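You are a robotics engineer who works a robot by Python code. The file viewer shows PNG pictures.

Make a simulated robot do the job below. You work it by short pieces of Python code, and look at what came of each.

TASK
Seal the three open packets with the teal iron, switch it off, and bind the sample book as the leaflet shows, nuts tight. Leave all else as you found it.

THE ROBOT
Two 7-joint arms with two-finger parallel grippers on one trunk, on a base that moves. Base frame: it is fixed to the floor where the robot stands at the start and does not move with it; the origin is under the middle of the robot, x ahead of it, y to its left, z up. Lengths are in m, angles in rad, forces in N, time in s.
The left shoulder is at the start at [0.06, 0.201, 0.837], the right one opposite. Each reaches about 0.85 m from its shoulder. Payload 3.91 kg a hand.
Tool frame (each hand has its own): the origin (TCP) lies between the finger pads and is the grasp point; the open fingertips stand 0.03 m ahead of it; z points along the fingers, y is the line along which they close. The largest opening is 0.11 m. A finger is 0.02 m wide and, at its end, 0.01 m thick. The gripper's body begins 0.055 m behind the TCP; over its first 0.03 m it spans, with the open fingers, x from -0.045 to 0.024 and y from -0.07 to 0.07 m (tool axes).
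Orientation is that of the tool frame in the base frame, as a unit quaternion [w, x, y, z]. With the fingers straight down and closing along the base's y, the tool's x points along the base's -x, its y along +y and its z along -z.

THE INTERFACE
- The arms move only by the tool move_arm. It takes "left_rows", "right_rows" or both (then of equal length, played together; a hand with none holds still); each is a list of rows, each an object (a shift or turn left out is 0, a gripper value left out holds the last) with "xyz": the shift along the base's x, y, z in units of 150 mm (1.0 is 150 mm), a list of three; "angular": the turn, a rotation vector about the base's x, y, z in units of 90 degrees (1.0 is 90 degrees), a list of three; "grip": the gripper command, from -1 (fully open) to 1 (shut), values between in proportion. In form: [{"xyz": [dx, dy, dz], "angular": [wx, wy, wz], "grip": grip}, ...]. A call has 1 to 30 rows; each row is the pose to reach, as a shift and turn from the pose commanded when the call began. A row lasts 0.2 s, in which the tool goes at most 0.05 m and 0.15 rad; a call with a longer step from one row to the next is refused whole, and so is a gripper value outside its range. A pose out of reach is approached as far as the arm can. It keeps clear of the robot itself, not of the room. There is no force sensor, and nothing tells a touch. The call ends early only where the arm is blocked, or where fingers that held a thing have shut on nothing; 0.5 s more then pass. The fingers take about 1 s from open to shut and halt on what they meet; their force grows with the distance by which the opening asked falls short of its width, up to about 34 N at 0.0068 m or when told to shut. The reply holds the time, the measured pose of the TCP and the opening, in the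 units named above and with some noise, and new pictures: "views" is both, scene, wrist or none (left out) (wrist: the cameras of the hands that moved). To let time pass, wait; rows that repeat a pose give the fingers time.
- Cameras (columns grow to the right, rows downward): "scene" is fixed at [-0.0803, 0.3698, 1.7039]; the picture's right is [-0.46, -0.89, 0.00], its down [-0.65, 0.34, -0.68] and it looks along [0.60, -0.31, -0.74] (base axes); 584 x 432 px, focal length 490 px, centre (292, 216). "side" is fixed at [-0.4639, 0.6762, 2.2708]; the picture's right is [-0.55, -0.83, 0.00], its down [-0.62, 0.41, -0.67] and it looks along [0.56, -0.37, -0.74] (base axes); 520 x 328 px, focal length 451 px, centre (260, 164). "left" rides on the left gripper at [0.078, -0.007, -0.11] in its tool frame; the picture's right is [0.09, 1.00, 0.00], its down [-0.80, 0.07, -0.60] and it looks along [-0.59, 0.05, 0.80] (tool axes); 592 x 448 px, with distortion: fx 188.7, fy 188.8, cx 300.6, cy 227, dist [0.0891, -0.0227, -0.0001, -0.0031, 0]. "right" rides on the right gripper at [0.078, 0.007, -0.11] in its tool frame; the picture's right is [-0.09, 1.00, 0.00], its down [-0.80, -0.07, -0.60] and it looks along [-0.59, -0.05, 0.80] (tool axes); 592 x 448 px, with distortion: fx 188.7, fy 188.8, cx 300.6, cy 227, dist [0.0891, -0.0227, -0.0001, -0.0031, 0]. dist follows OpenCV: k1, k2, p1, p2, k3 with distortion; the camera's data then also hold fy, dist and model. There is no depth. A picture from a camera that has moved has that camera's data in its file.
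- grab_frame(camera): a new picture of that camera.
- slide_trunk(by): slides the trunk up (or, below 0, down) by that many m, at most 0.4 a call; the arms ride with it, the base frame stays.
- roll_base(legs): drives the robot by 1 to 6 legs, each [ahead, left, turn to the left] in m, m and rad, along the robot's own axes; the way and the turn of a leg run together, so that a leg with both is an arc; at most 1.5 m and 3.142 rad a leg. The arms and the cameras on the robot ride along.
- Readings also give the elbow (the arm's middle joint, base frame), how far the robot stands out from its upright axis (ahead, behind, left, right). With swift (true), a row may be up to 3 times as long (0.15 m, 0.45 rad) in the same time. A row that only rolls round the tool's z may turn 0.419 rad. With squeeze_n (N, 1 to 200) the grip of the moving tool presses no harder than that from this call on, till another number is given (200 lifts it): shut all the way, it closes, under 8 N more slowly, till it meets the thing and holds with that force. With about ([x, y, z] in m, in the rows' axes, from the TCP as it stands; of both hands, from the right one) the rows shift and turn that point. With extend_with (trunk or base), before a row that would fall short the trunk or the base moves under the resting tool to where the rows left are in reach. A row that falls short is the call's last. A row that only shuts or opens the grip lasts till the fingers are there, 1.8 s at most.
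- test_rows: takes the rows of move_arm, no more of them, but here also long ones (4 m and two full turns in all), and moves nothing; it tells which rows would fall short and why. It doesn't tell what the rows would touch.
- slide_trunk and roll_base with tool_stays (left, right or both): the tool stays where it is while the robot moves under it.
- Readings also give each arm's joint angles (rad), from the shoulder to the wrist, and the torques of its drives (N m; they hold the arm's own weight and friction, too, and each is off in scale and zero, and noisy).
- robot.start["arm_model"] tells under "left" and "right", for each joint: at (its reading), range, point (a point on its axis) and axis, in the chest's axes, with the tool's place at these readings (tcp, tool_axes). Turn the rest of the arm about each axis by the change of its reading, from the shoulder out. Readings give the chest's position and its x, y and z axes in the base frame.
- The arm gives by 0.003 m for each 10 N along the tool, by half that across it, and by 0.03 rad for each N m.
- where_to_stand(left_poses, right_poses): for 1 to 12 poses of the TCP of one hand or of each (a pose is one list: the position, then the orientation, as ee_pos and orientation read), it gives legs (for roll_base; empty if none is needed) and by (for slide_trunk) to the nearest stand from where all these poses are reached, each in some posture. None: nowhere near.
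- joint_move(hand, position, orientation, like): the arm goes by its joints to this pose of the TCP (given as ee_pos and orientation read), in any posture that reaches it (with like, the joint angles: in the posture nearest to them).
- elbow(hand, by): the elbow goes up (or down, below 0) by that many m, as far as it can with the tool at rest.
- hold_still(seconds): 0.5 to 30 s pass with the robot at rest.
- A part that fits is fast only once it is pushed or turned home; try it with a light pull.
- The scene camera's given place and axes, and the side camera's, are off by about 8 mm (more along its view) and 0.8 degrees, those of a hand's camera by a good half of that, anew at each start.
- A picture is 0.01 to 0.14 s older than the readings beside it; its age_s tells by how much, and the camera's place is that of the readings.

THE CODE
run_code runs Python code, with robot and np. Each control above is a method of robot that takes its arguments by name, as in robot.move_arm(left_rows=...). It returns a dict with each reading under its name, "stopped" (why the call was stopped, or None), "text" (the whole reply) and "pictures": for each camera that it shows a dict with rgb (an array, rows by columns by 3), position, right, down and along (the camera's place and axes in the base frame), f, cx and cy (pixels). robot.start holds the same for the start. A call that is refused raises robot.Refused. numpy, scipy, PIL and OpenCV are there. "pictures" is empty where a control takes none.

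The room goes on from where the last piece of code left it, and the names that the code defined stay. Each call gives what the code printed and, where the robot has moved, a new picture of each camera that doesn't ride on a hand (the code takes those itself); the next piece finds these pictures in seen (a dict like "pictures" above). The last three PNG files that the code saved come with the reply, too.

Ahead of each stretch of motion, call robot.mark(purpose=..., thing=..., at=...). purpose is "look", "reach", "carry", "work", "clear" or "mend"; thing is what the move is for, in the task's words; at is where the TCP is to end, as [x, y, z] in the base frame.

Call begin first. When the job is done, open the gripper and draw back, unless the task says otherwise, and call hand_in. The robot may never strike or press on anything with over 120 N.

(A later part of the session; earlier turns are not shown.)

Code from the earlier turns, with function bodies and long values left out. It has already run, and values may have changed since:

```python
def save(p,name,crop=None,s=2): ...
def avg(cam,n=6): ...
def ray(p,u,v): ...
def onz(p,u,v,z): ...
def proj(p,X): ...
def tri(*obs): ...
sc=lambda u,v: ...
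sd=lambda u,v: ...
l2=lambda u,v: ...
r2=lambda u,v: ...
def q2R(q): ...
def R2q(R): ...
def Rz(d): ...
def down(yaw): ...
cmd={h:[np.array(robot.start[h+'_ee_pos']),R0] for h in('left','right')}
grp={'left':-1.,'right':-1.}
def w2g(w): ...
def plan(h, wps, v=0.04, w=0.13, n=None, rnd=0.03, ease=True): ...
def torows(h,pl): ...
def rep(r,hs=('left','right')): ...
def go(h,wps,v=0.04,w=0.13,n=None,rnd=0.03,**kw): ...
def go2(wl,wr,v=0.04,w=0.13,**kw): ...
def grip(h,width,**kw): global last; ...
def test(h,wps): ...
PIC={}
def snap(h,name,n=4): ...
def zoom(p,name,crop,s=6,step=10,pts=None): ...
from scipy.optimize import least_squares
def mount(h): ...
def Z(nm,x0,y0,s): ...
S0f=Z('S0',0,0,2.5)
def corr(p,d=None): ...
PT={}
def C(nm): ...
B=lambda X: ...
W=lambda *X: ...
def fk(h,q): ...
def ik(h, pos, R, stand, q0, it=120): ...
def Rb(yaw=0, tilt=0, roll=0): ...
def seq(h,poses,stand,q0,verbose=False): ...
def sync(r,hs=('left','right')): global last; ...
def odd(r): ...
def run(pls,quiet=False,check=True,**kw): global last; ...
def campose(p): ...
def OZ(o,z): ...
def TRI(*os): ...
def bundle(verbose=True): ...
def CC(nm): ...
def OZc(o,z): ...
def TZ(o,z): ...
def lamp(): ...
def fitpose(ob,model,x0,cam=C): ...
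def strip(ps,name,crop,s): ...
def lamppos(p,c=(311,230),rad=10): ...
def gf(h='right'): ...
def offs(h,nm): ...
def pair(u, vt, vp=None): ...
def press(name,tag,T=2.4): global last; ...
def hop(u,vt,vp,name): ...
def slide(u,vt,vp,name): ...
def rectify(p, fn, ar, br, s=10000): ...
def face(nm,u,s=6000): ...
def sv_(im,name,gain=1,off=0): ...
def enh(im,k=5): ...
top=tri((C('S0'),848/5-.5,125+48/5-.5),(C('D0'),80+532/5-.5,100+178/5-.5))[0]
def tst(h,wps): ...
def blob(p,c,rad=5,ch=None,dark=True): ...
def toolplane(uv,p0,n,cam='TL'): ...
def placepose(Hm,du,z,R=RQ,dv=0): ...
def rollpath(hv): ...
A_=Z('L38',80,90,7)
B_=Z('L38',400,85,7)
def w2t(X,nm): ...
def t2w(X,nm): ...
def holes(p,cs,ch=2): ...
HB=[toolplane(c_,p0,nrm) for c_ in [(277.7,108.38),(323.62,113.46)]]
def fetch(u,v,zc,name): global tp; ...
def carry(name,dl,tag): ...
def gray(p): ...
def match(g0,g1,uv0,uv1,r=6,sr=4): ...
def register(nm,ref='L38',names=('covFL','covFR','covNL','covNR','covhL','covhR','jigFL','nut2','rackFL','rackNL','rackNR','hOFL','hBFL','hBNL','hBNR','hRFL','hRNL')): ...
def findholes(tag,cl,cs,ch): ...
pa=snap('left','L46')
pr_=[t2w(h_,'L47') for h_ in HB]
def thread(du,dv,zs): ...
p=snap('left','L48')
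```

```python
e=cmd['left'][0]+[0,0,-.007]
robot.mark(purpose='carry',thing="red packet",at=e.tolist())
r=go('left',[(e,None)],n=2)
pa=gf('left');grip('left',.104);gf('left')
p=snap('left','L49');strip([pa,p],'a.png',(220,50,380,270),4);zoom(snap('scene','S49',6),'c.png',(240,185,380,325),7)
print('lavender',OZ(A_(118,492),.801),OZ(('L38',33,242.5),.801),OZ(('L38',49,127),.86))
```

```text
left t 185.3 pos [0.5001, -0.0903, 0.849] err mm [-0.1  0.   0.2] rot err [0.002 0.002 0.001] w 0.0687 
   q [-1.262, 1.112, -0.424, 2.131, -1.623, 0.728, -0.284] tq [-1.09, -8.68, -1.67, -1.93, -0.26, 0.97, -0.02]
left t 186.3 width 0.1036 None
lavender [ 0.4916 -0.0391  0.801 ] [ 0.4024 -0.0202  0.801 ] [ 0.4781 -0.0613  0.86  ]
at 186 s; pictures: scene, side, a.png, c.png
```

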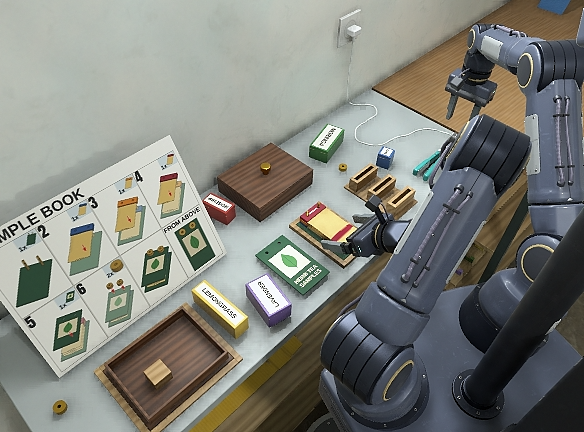

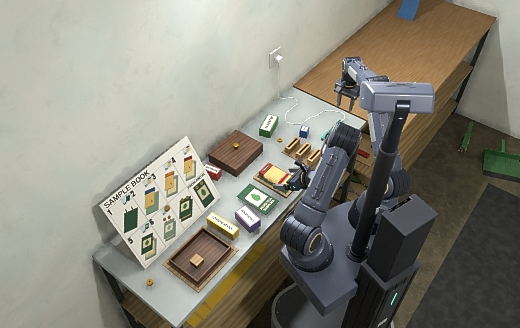

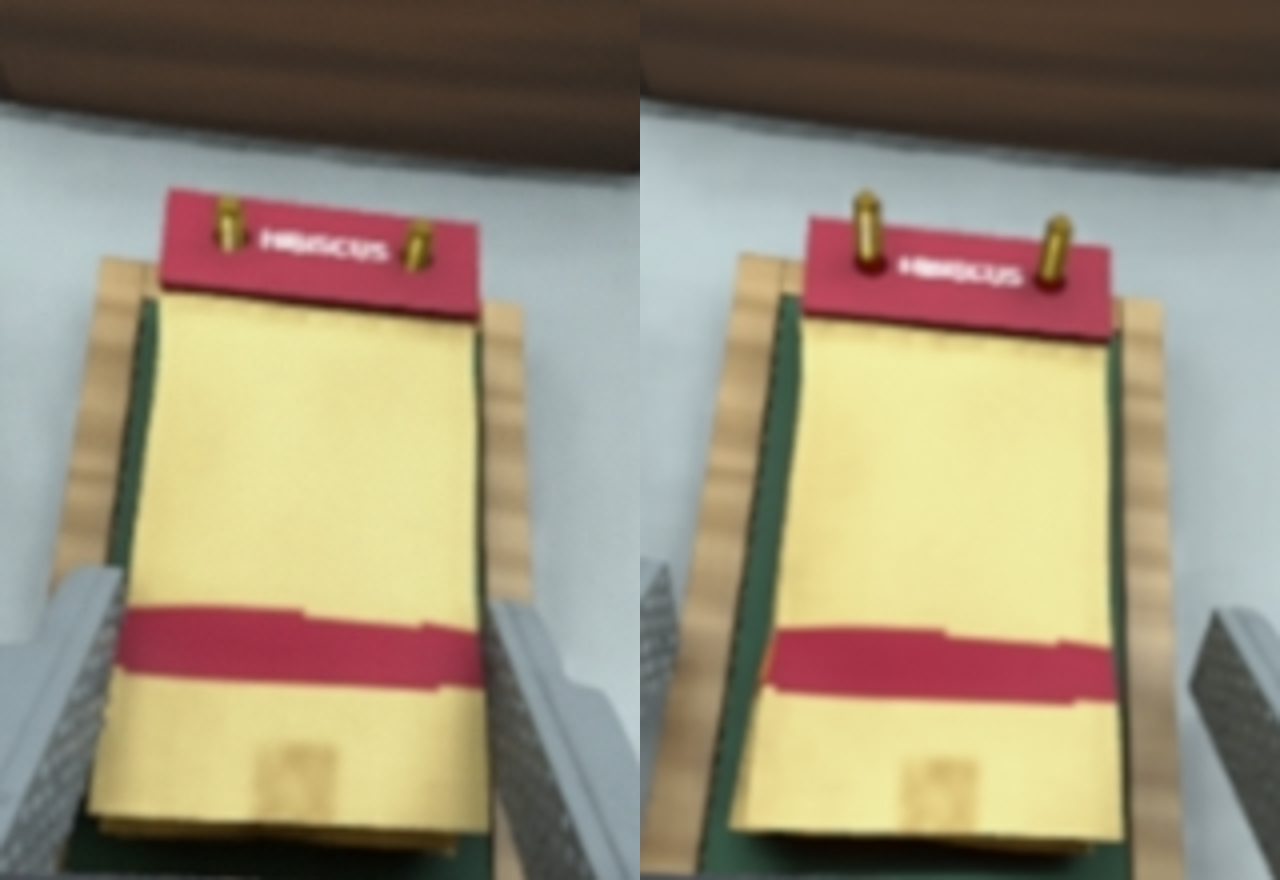

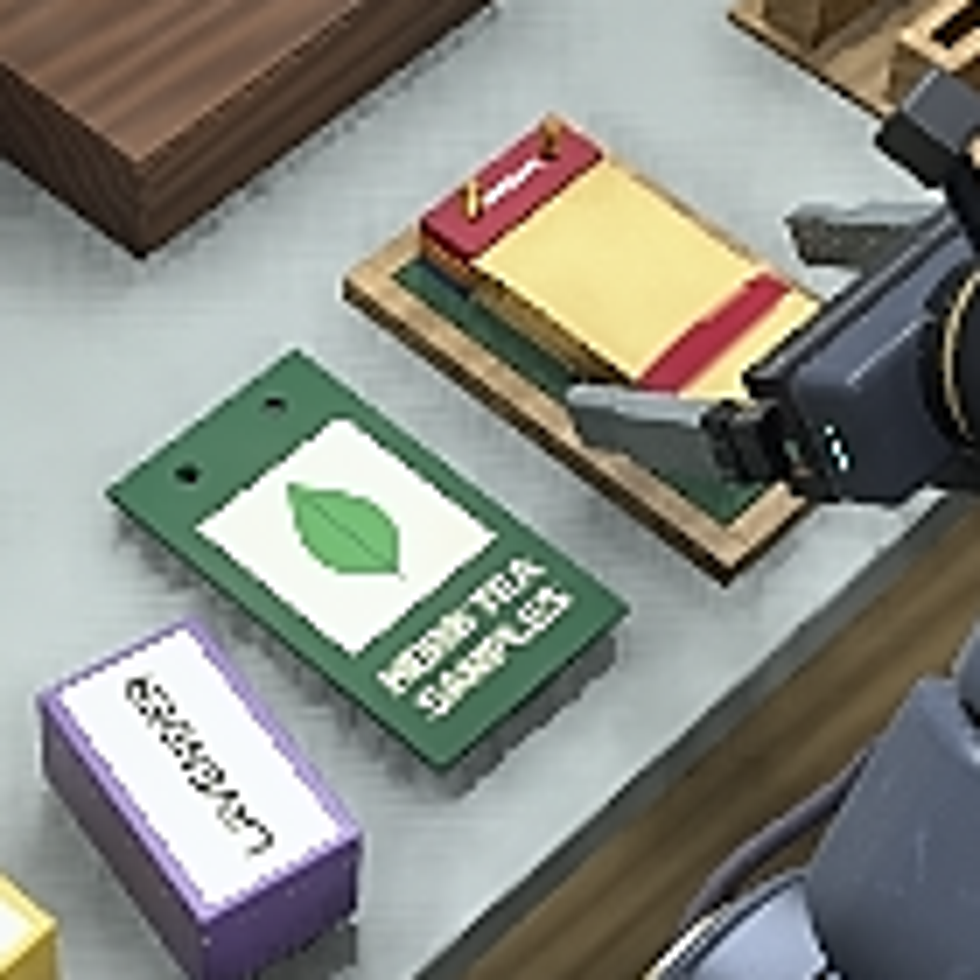

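```python
RC=Rb(0,0,180);cp=W(.511,-.1093,.8345)
robot.mark(purpose='reach',thing="cover",at=cp.tolist())
r=go('left',[(W(.455,-.235,.895),Rb(0,45,180),.102),(cp+[0,0,.052],RC,.102),(cp,RC,.102)],v=.03,rnd=.012)
p=snap('left','L50');offs('left','L50');save(p,'a.png',s=2)
```

```text
left t 189.3 pos [0.5187, 0.0597, 0.835] err mm [-0.4 -0.6  0.5] rot err [ 0.003  0.005 -0.001] w 0.1036 
   q [-0.154, 0.654, -0.021, 1.953, -0.562, 0.667, -2.211] tq [-3.67, -9.15, 1.17, -3.82, -0.09, 0.12, 0.05]
left ee-cmd [-0.5414 -0.4535  0.5   ] cam-cmd [-0.4629  1.4866  0.6371] [0.0041 0.0021 0.0006]
at 189 s; pictures: scene, side, a.png
```

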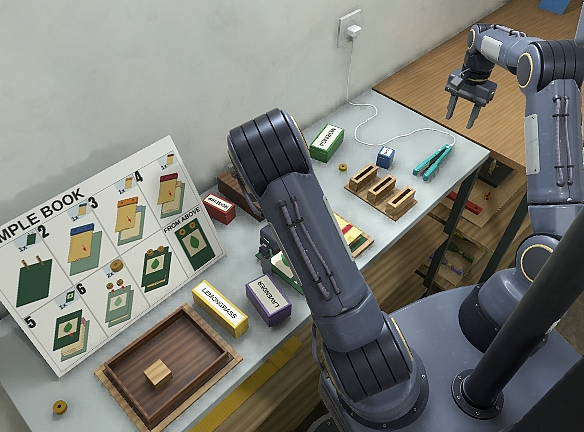

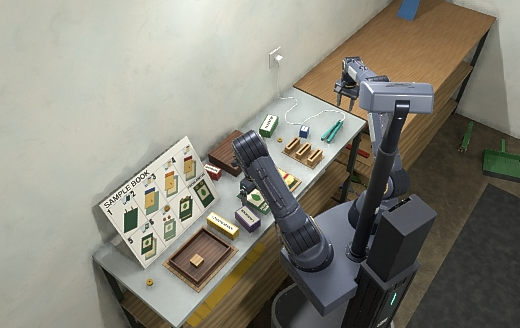

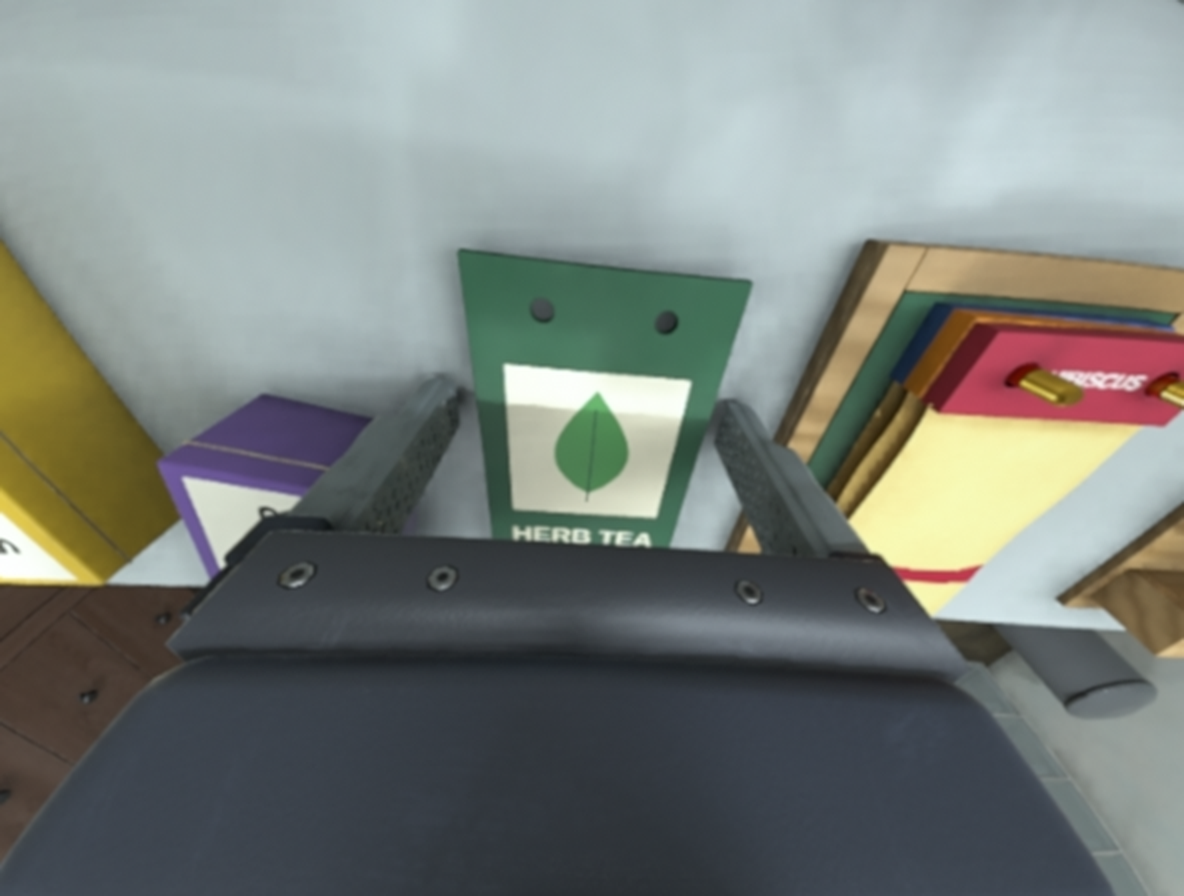

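```python
r=grip('left',.083);assert r['left_gripper_width']>.085
p=snap('left','L51');hc=[blob(p,c_,8.5,1)[0] for c_ in [(270.5,154.5),(332.7,160.7)]]
zc=least_squares(lambda z:np.linalg.norm(TZ(('L51',*hc[0]),z[0])-TZ(('L51',*hc[1]),z[0]))-.04,[.022],x_scale=.01).x[0]
HC=[TZ(('L51',*h_),.0225) for h_ in hc];print(hc,zc,HC)
Hc=(HC[0]+HC[1])/2;e=W(.5533,-.2449,.8575)-RC.apply(Hc)
robot.mark(purpose='carry',thing="cover",at=(e-[0,0,.019]).tolist())
r=go('left',[(cp+[0,0,.052],RC),(e+[0,0,.007],RC),(e,RC)],v=.025,rnd=.012)
p=snap('left','L52',6);offs('left','L52');zoom(p,'a.png',(220,110,390,210),9)
```

```text
left t 190.4 width 0.0873 None
[array([269.2317, 158.0457]), array([331.758, 162.604])] 0.021183240832252682 [array([ 0.0372, -0.02  ,  0.0225]), array([0.0383, 0.0204, 0.0225])]
left t 192.7 pos [0.5664, -0.0671, 0.8816] err mm [-0.4 -0.6  1.6] rot err [ 0.     0.    -0.001] w 0.0872 
   q [-0.384, 0.801, 0.063, 1.625, -0.464, 0.922, -2.066] tq [-3.66, -10.62, 1.38, -5.24, -0.13, -0.01, 0.01]
left ee-cmd [-0.5735 -0.4812  1.6   ] cam-cmd [0.0991 0.6784 1.888 ] [ 0.0018 -0.0026 -0.0011]
at 193 s; pictures: scene, side, a.png
```

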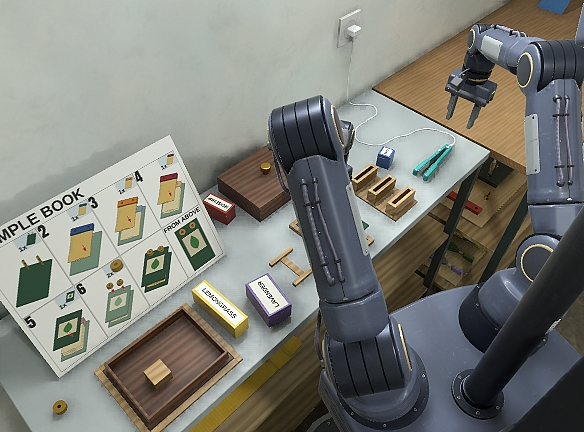

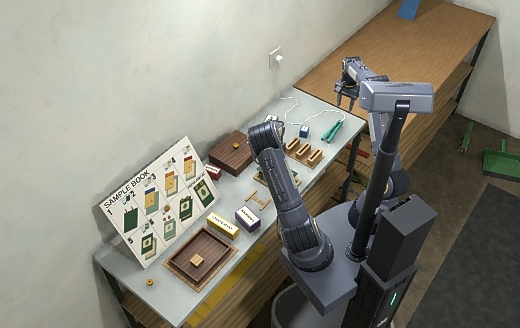

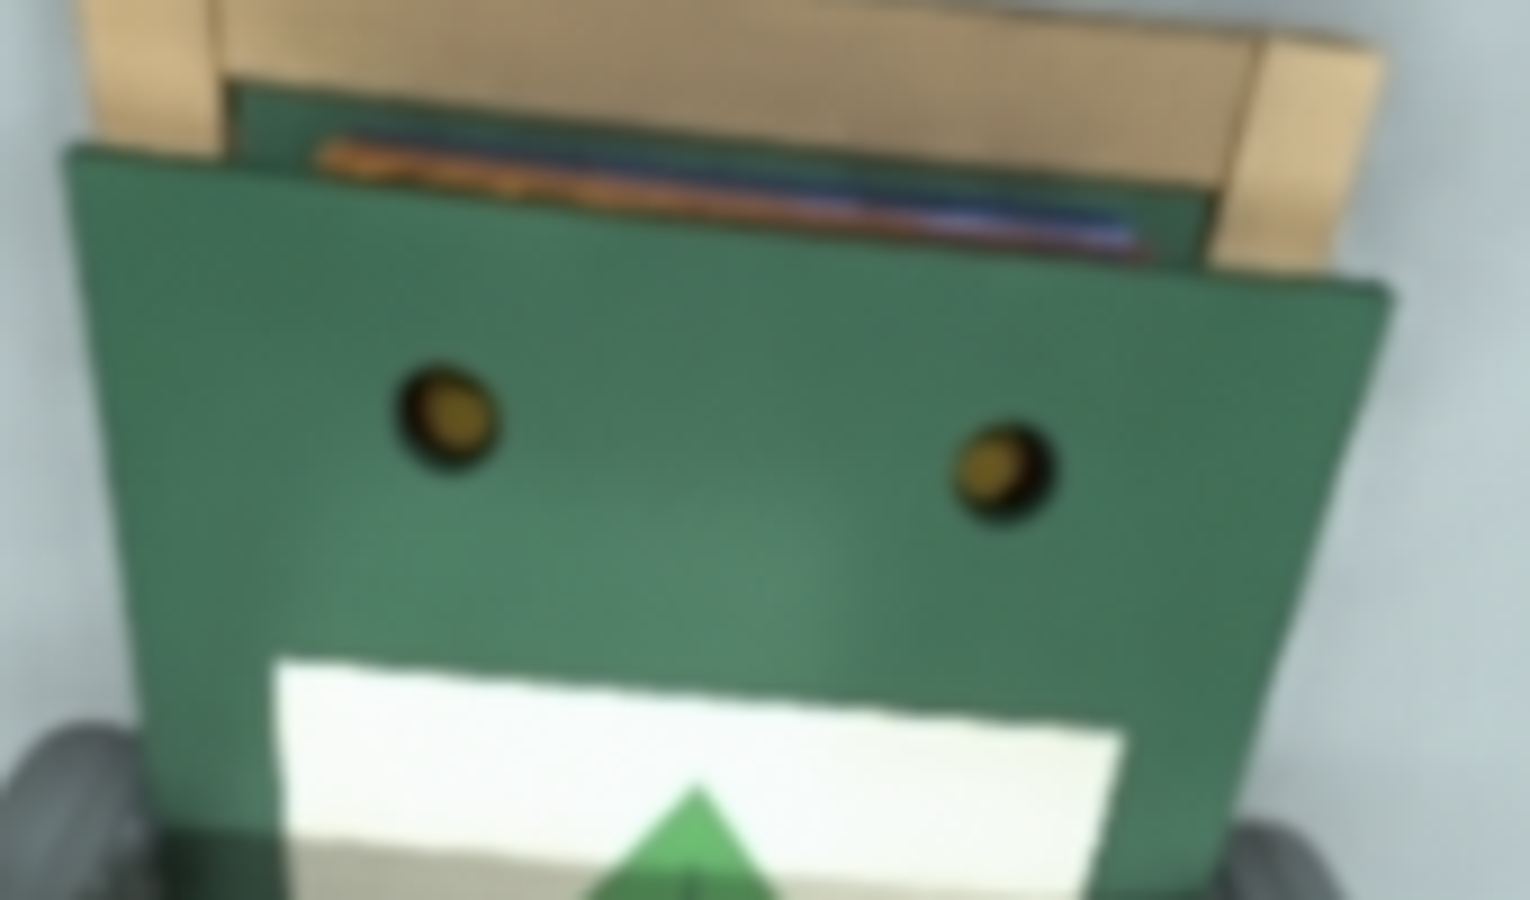

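```python
L52=Z('L52',220,110,9)
h_=[TZ(L52(448,417),.0222),TZ(L52(1005,473),.0222)];t_=[TZ(L52(460,421),.031),TZ(L52(985,474),.031)];print(h_,t_)
d=(t_[0]+t_[1]-h_[0]-h_[1])/2;d[2]=0;print(d);assert np.linalg.norm(d)<.004
e0=cmd['left'][0]+RC.apply(d)
r=run({'left':[(e0+[0,0,z],RC,grp['left']) for z in(-.002,-.005,-.010,-.016,-.020)]})
p=snap('left','L53',6);zoom(p,'a.png',(220,110,390,210),7)
```

```text
[array([ 0.0387, -0.0199,  0.0222]), array([0.0387, 0.0199, 0.0222])] [array([ 0.0358, -0.0201,  0.031 ]), array([0.0358, 0.0202, 0.031 ])]
[-0.0029  0.0001  0.    ]
left t 193.9 pos [0.5636, -0.067, 0.8618] err mm [-0.5  0.4  1.8] rot err [ 0.    -0.002 -0.001] w 0.0872 
   q [-0.38, 0.834, 0.052, 1.648, -0.482, 0.866, -2.047] tq [-3.03, -9.73, 0.54, -3.98, -0.26, 0.18, 0.04]
at 194 s; pictures: scene, side, a.png
```

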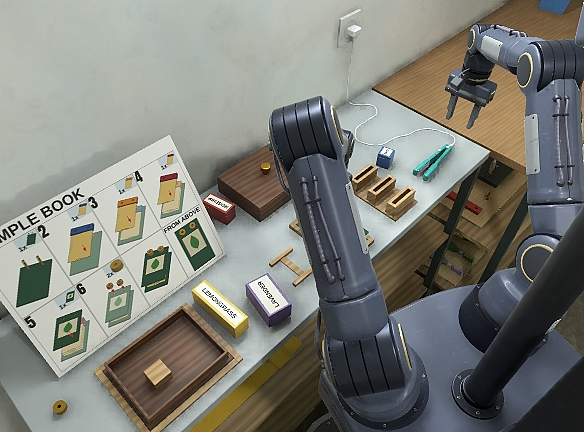

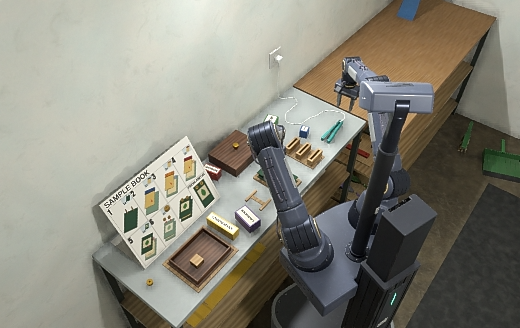

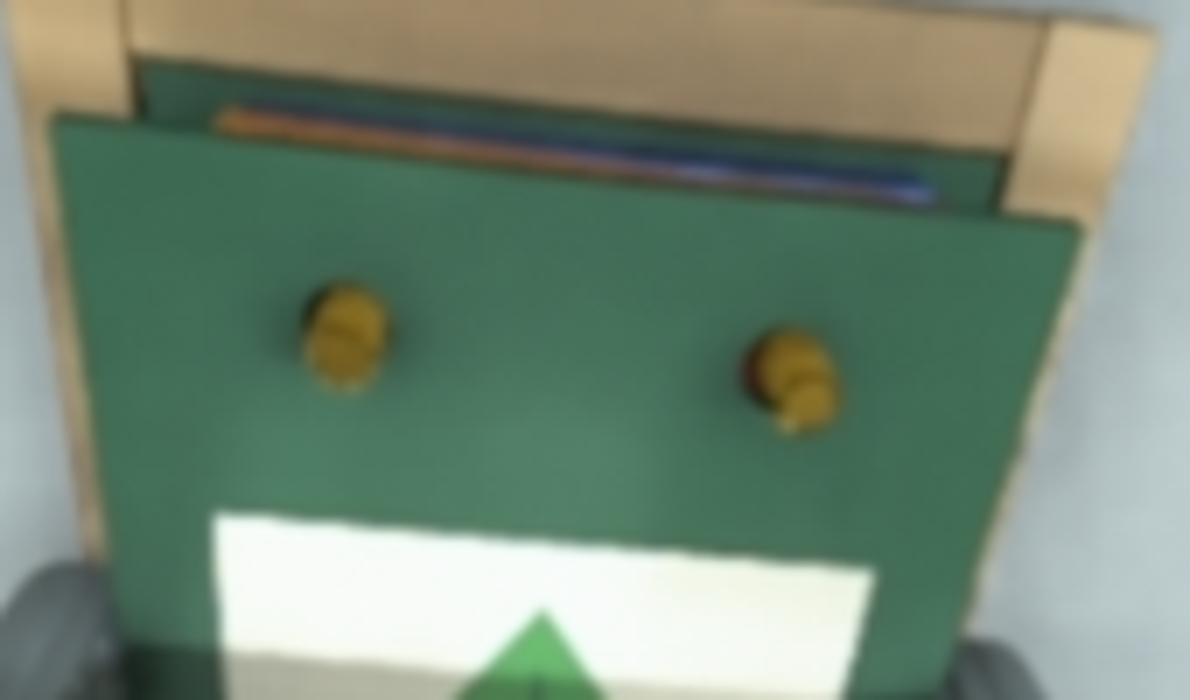

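```python
print('leaflet top',B(top))
robot.mark(purpose='clear',thing="cover",at=(cmd['left'][0]+[0,0,.05]).tolist())
grip('left',.102);gf('left');p=snap('left','L54',6);zoom(p,'c.png',(220,110,390,210),6)
n1=W(.5575,.4203,.868);n2=W(.6226,-.4427,.868);RN1=Rb(120);RN2=Rb(50)
robot.mark(purpose='reach',thing="the two nuts",at=n2.tolist())
r=go2([(cmd['left'][0]+[0,0,.055],RC,.102),(W(.545,.36,.925),Rb(130),.046),(n1,RN1,.046)],[(W(.605,-.47,.92),Rb(35),.046),(n2,RN2,.046)],v=.042,w=.14)
snap('left','L55',6);snap('right','R55',6);offs('left','L55');offs('right','R55');strip([PIC['L55'],PIC['R55']],'a.png',(240,130,360,240),6.5);zoom(snap('scene','S55',6),'b.png',(280,185,380,275),9)
```

```text
leaflet top [ 0.7721 -0.0243  1.0676]
left t 194.7 width 0.1023 None
left hand would fall short: row 12, 13, 14, 15, 16, 17, 18, 19 (row 12: joint 6, 7 at its end (1 is at the shoulder); short by 0.005 m and 0.017 rad; another posture of the arm reaches the last pose; with extend_with the robot looks for a place from which the rows are in reach)
Traceback (most recent call last):
  File "code84", line 7, in <module>
    r=go2([(cmd['left'][0]+[0,0,.055],RC,.102),(W(.545,.36,.925),Rb(130),.046),(n1,RN1,.046)],[(W(.605,-.47,.92),Rb(35),.046),(n2,RN2,.046)],v=.042,w=.14)
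  File "code5", line 57, in go2
    return run({'left':plan('left',wl,v,w,n),'right':plan('right',wr,v,w,n)},**kw)
  File "code11", line 16, in run
    if not t.startswith('every row is in reach'): print(t); raise RuntimeError('not in reach; nothing moved')
                                                            ^^^^^^^^^^^^^^^^^^^^^^^^^^^^^^^^^^^^^^^^^^^^^^^^^
RuntimeError: not in reach; nothing moved
at 195 s; pictures: scene, side, c.png
```

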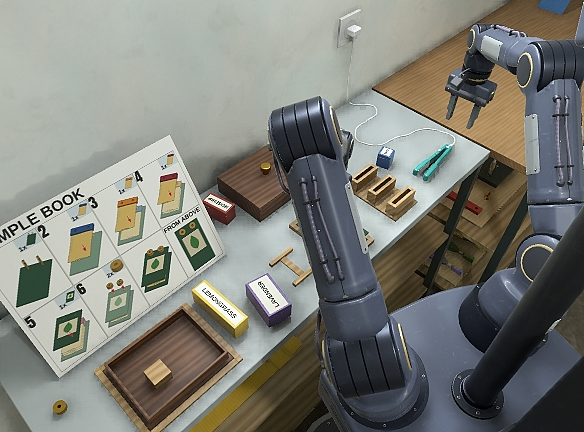

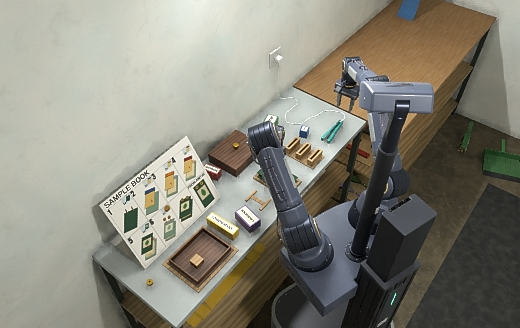

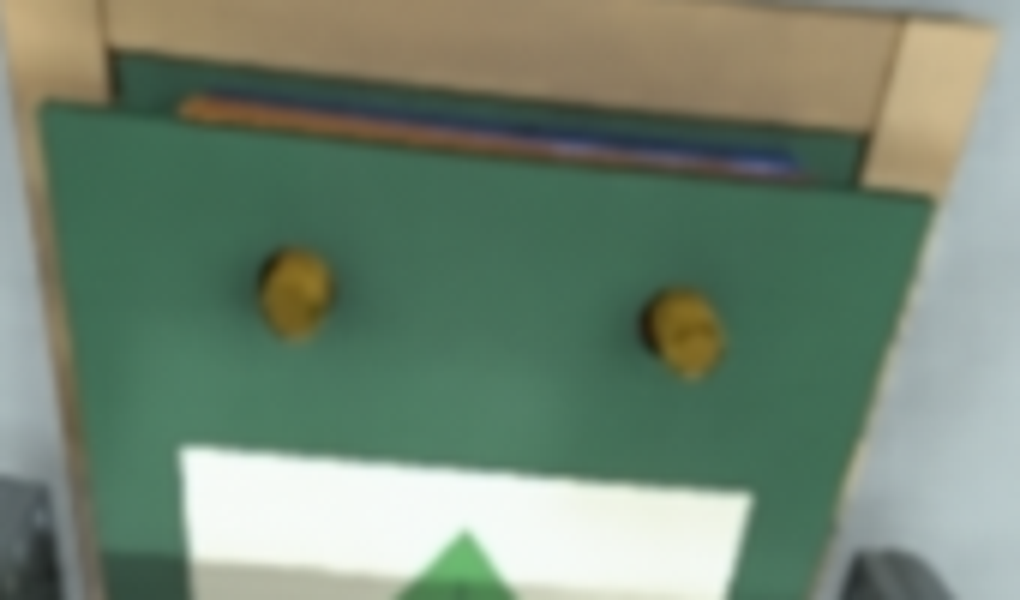

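```python
RN1=Rb(-30)
r=go2([(cmd['left'][0]+[0,0,.055],RC,.102),(W(.545,.36,.925),Rb(-42),.046),(n1,RN1,.046)],[(W(.605,-.47,.92),Rb(35),.046),(n2,RN2,.046)],v=.042,w=.14)
snap('left','L55',6);snap('right','R55',6);offs('left','L55');offs('right','R55');strip([PIC['L55'],PIC['R55']],'a.png',(240,130,360,240),6.5);zoom(snap('scene','S55',6),'b.png',(280,185,380,275),9)
```

```text
left t 200.3 pos [0.3961, 0.5776, 0.8703] err mm [2.8 0.7 2.3] rot err [-0.002 -0.002 -0.003] w 0.047 
   q [0.712, 0.628, -0.599, 1.25, 0.241, 1.028, -1.454] tq [-2.48, -12.41, -2.08, -6.15, -0.2, 0.03, 0.07]
right t 200.3 pos [0.7344, -0.2182, 0.8676] err mm [ 2.7  1.5 -0.4] rot err [-0.002 -0.001 -0.001] w 0.0468 
   q [-0.173, 1.091, -0.051, 0.929, -0.325, 1.19, -0.918] tq [-6.79, -13.97, 1.66, -7.33, -0.06, 0.0, 0.05]
left ee-cmd [ 2.8761 -0.1861  2.3   ] cam-cmd [1.7967 1.1881 1.6592] [-0.0031 -0.0022 -0.0024]
right ee-cmd [ 3.0735  0.5605 -0.4   ] cam-cmd [ 3.517  -0.8699  0.257 ] [-0.0004 -0.0014 -0.0007]
at 200 s; pictures: scene, side, a.png, b.png
```

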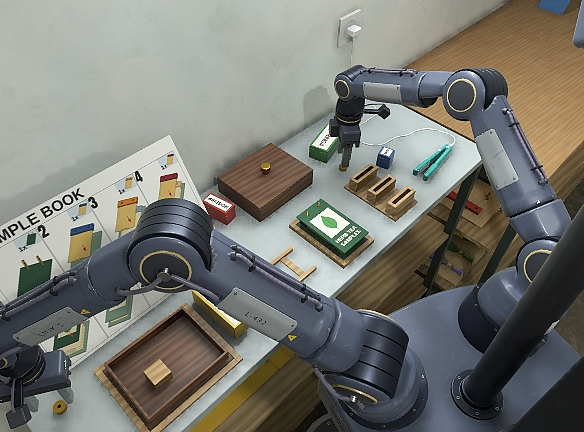

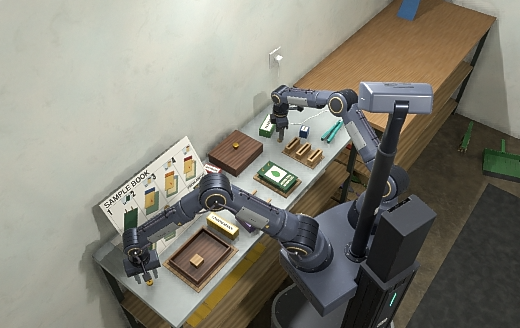

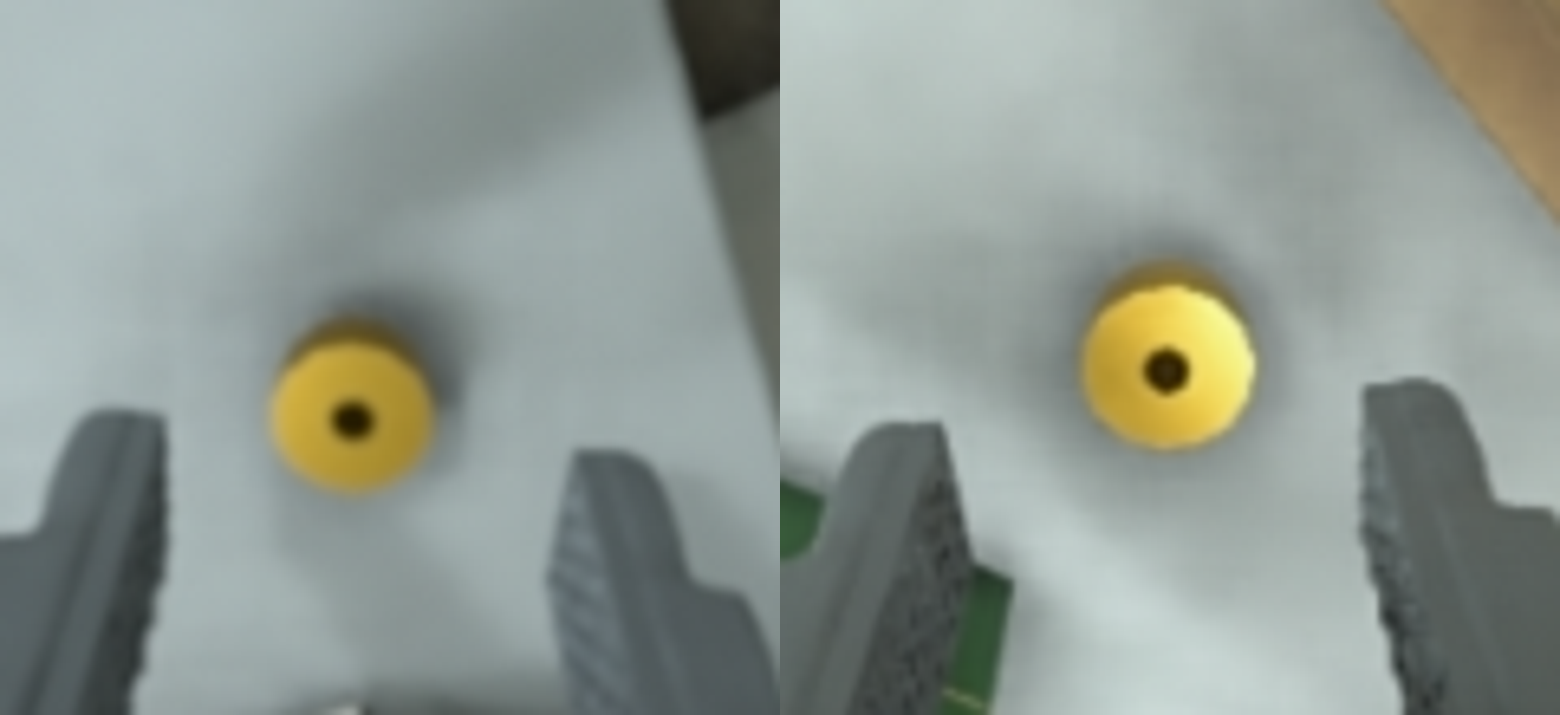

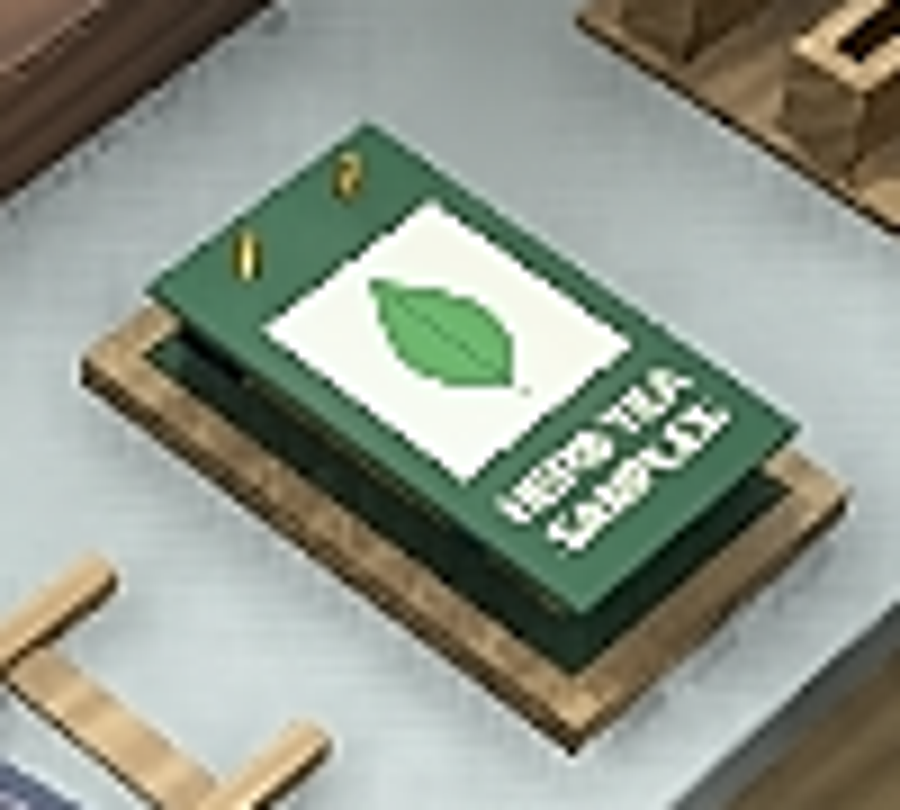

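```python
NL=Z('L55',240,130,6.5);NR=Z('R55',240,130,6.5)
zl=.8700-.8140;zr=.868-.8140
a=TZ(NL(353,420),zl);b=TZ(NR(1166-780,371),zr)
print(a,b,'dia',np.linalg.norm(TZ(NL(270,412),zl)-TZ(NL(436,426),zl)),np.linalg.norm(TZ(NR(1081-780,377),zr)-TZ(NR(1254-780,364),zr)))
print(TRI(NL(353,420),S0f(149,1015)),TRI(NR(1166-780,371),B_(346,110)))
gl=cmd['left'][0]+RN1.apply([a[0],a[1],0]);gl[2]=.8315
gr=cmd['right'][0]+RN2.apply([b[0],b[1],0]);gr[2]=.8333
r=go2([(gl+[0,0,.018],RN1,.04),(gl,RN1,.04)],[(gr+[0,0,.018],RN2,.04),(gr,RN2,.04)],v=.012)
snap('left','L56',6);snap('right','R56',6);offs('left','L56');offs('right','R56');strip([PIC['L56'],PIC['R56']],'a.png',(245,165,355,255),7)
```

```text
[-0.0033 -0.0018  0.056 ] [0.0011 0.0008 0.054 ] dia 0.023537015401833738 0.023124238463687833
(array([0.557 , 0.4204, 0.8198]), array([1.6, 1.6])) (array([ 0.6249, -0.4438,  0.8127]), array([0.5, 0.5]))
left t 201.7 pos [0.3955, 0.575, 0.8319] err mm [-0.7  0.6  0.4] rot err [-0.006 -0.001 -0.005] w 0.04 
   q [0.738, 0.689, -0.572, 1.271, 0.262, 0.951, -1.463] tq [-2.54, -12.42, -1.42, -5.7, -0.14, 0.05, -0.03]
right t 201.7 pos [0.7303, -0.2217, 0.8331] err mm [-0.2 -1.3 -0.2] rot err [-0.003  0.001 -0.001] w 0.0418 
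   q [-0.152, 1.131, -0.056, 0.962, -0.332, 1.115, -0.915] tq [-6.66, -14.12, 1.53, -6.67, -0.08, -0.09, 0.05]
left ee-cmd [-0.4918  0.7686  0.4   ] cam-cmd [-0.7119  0.5857  0.7013] [-0.0035  0.0017 -0.0026]
right ee-cmd [-0.6374 -1.1268 -0.2   ] cam-cmd [-0.7183 -1.3079 -0.0133] [-0.0042  0.0015 -0.0031]
at 202 s; pictures: scene, side, a.png
```

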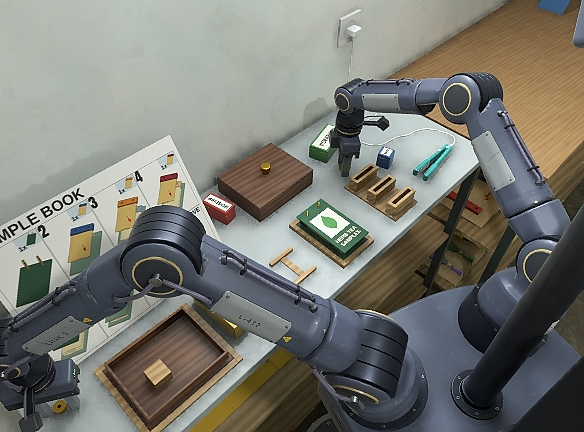

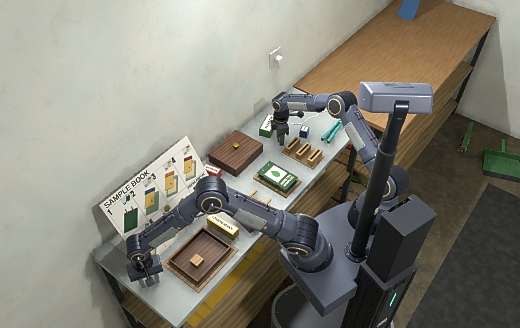

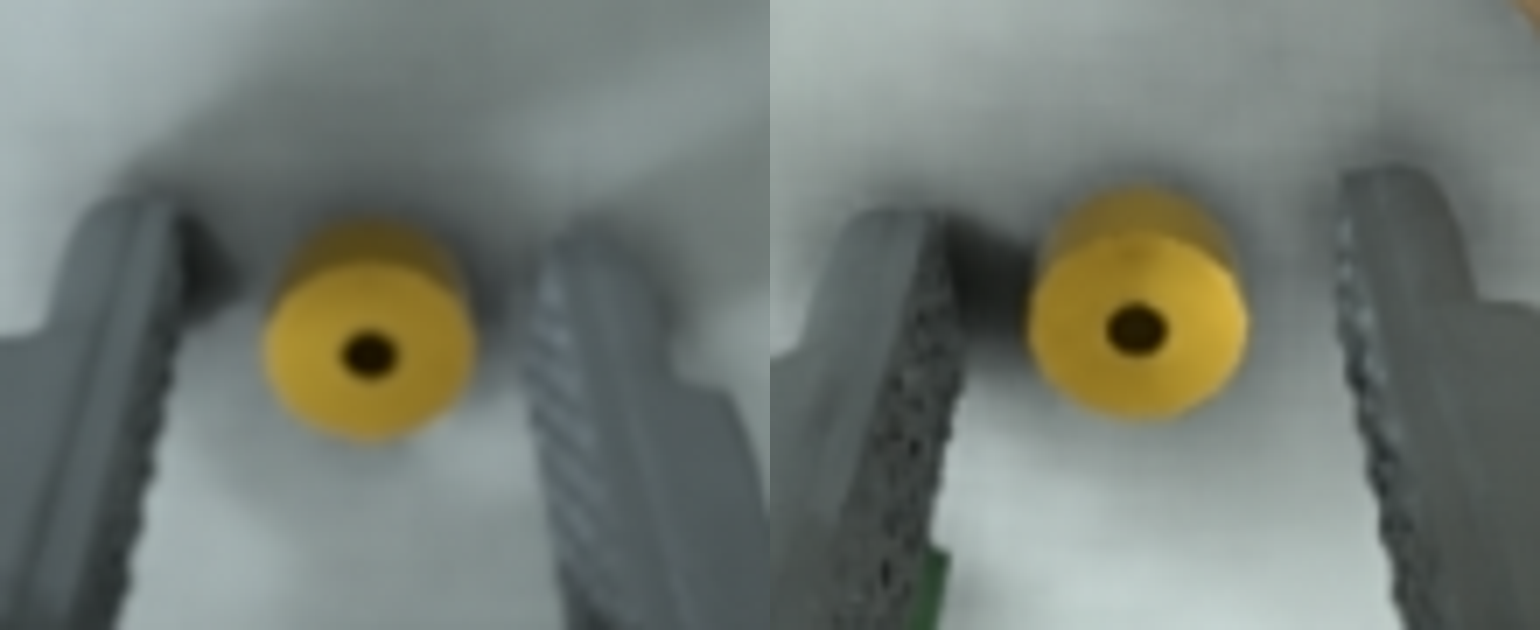

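```python
snap('left','L57');snap('right','R57');snap('scene','S57')
strip([PIC['L57'],PIC['R57']],'a.png',(200,130,400,310),4)
zoom(PIC['S57'],'b.png',(0,0,584,432),2)
print([k for k in PIC])
print(PT)
```

```text
['S0', 'D0', 'L0', 'R0', 'R1', 'L1', 'D1', 'S1', 'TL', 'TR', 'R1x', 'L1x', 'R2', 'R3', 'S3', 'R4', 'S4', 'R5', 'S5', 'R6', 'S6', 'R7', 'R8', 'R9', 'S9', 'R10', 'S10', 'L10', 'R11', 'R12', 'S12', 'R13', 'S13', 'R14', 'S14', 'D14', 'R15', 'S15', 'R16', 'R17', 'S17', 'R18', 'R19', 'R20', 'S20', 'L21', 'R21', 'S21', 'L22', 'S22', 'R22', 'L23', 'L23r', 'L24', 'R24', 'S24', 'D24', 'L25', 'L25r', 'L26', 'L27', 'L27r', 'L28', 'S28', 'R28', 'L29', 'L29r', 'L30', 'S30', 'L31', 'L31r', 'L32', 'R33', 'R34', 'S34', 'L35', 'L36', 'R36', 'L37', 'L38', 'S38', 'L39', 'S39', 'L40', 'S40', 'L41', 'L42', 'S42', 'L43', 'S43', 'L44', 'S44', 'L45', 'S45', 'L46', 'L47', 'S47', 'L48', 'L49', 'S49', 'L50', 'L51', 'L52', 'L53', 'L54', 'L55', 'R55', 'S55', 'L56', 'R56', 'L57', 'R57', 'S57']
{'rackNL': array([ 0.511 , -0.2425,  0.8024]), 'rackFL': array([ 0.6672, -0.1864,  0.8066]), 'rackNR': array([ 0.5414, -0.3322,  0.8038]), 'hRNL': array([ 0.523 , -0.2411,  0.839 ]), 'hRFL': array([ 0.5457, -0.2327,  0.8401]), 'hRNR': array([ 0.5514, -0.3245,  0.838 ]), 'hBNL': array([ 0.5838, -0.2251,  0.8348]), 'hBFL': array([ 0.6018, -0.2126,  0.8411]), 'hBNR': array([ 0.6082, -0.3048,  0.8381]), 'hONL': array([ 0.6416, -0.205 ,  0.8352]), 'hOFL': array([ 0.6604, -0.1954,  0.839 ]), 'hONR': array([ 0.6655, -0.2856,  0.8383]), 'jigNR': array([ 0.4786, -0.1559,  0.8085]), 'jigNL': array([ 0.4417, -0.05  ,  0.8081]), 'jigFL': array([0.6069, 0.0066, 0.8114]), 'brdNR': array([ 0.4843, -0.1397,  0.813 ]), 'brdNL': array([ 0.4575, -0.0574,  0.8103]), 'brdFL': array([ 0.6001, -0.0089,  0.8113]), 'covNR':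 array([ 0.4417, -0.0123,  0.8103]), 'covNL': array([0.4138, 0.071 , 0.8112]), 'covFR': array([0.5855, 0.0366, 0.8117]), 'covFL': array([0.5573, 0.1197, 0.8117]), 'covhR': array([0.5648, 0.0545, 0.8126]), 'covhL': array([0.552 , 0.0929, 0.8119]), 'nut2': array([ 0.7317, -0.2197,  0.814 ]), 'nut1': array([0.3931, 0.578 , 0.8145]), 'sw': array([ 0.6602, -0.4948,  0.8247]), 'hinge': array([ 0.6642, -0.5281,  0.8218]), 'pRr': array([ 0.5599, -0.3122,  0.9412]), 'pOr': array([ 0.6754, -0.2723,  0.942 ]), 'pOl': array([ 0.6523, -0.2082,  0.9418]), 'tabNR': array([ 0.6199, -0.6513,  0.7994]), 'leafL': array([0.4557, 0.5719, 0.8031]), 'leafR': array([0.5972, 0.175 , 0.8019]), 'trayNR': array([0.3393, 0.2442, 0.7997]), 'trayNL': array([0.2679, 0.4516, 0.8052]), 'postLt': array([ 0.5959, -0.0353,  0.8493]), 'postRt': array([ 0.6083, -0.0734,  0.8495]), 'postLb': array([ 0.5951, -0.0358,  0.8121]), 'postRb': array([ 0.6079, -0.0734,  0.812 ]), 'morNRt': array([ 0.8397, -0.2854,  0.8428]), 'lamp': array([ 0.6536, -0.4761,  0.8213]), 'plNe': array([ 0.6266, -0.4488,  0.8197]), 'plFe': array([ 0.6373, -0.4444,  0.8199]), 'jigFR': array([ 0.6443, -0.0989,  0.8111]), 'bhL': array([ 0.5625, -0.0466,  0.8682]), 'bhR': array([ 0.5756, -0.0844,  0.8684]), 'bcL': array([ 0.569 , -0.0288,  0.8677]), 'bcR': array([ 0.591 , -0.0944,  0.8682]), 'bcL2': array([ 0.5479, -0.0365,  0.8654]), 'bcR2': array([ 0.5666, -0.1018,  0.8686])}
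at 202 s; pictures: a.png, b.png
```

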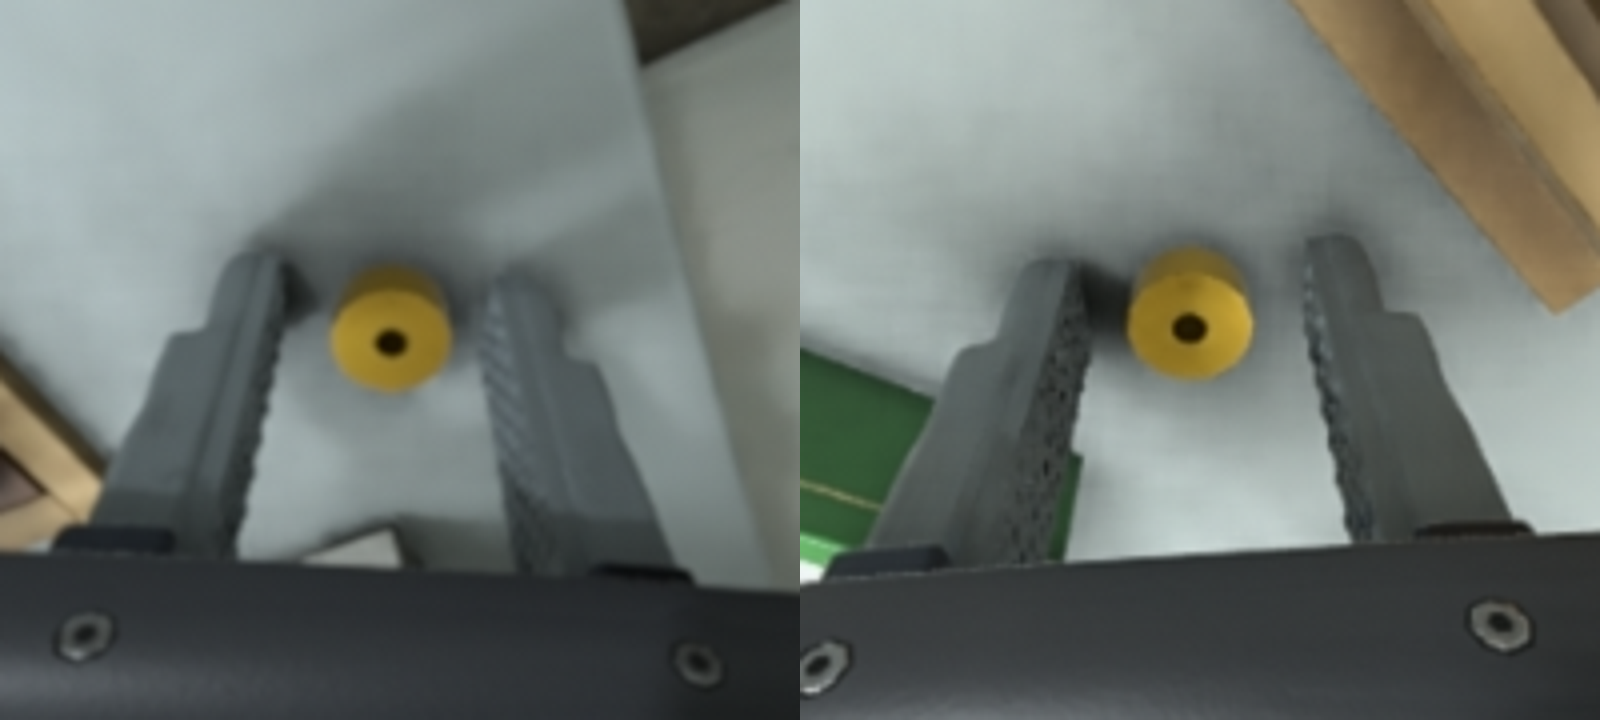

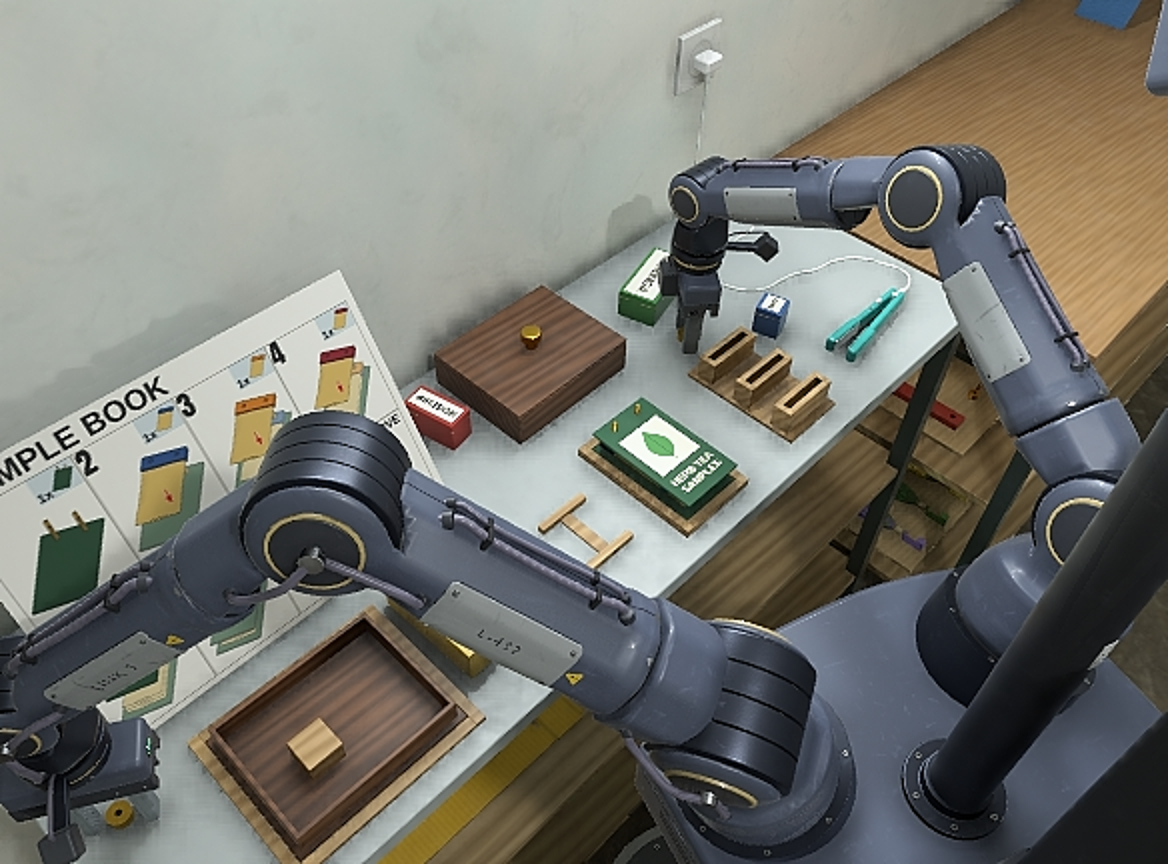

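```python
zoom(PIC['S1'],'a.png',(0,120,240,400),4)
zoom(PIC['L55'],'b.png',(0,0,592,448),2)
print(TZ(('L57',297.4,215.2),0.0195),TZ(('R57',296.8,211.6),0.0195))
```

```text
[-0.0023  0.0015  0.0195] [-0.0025 -0.001   0.0195]
at 202 s; pictures: a.png, b.png
```

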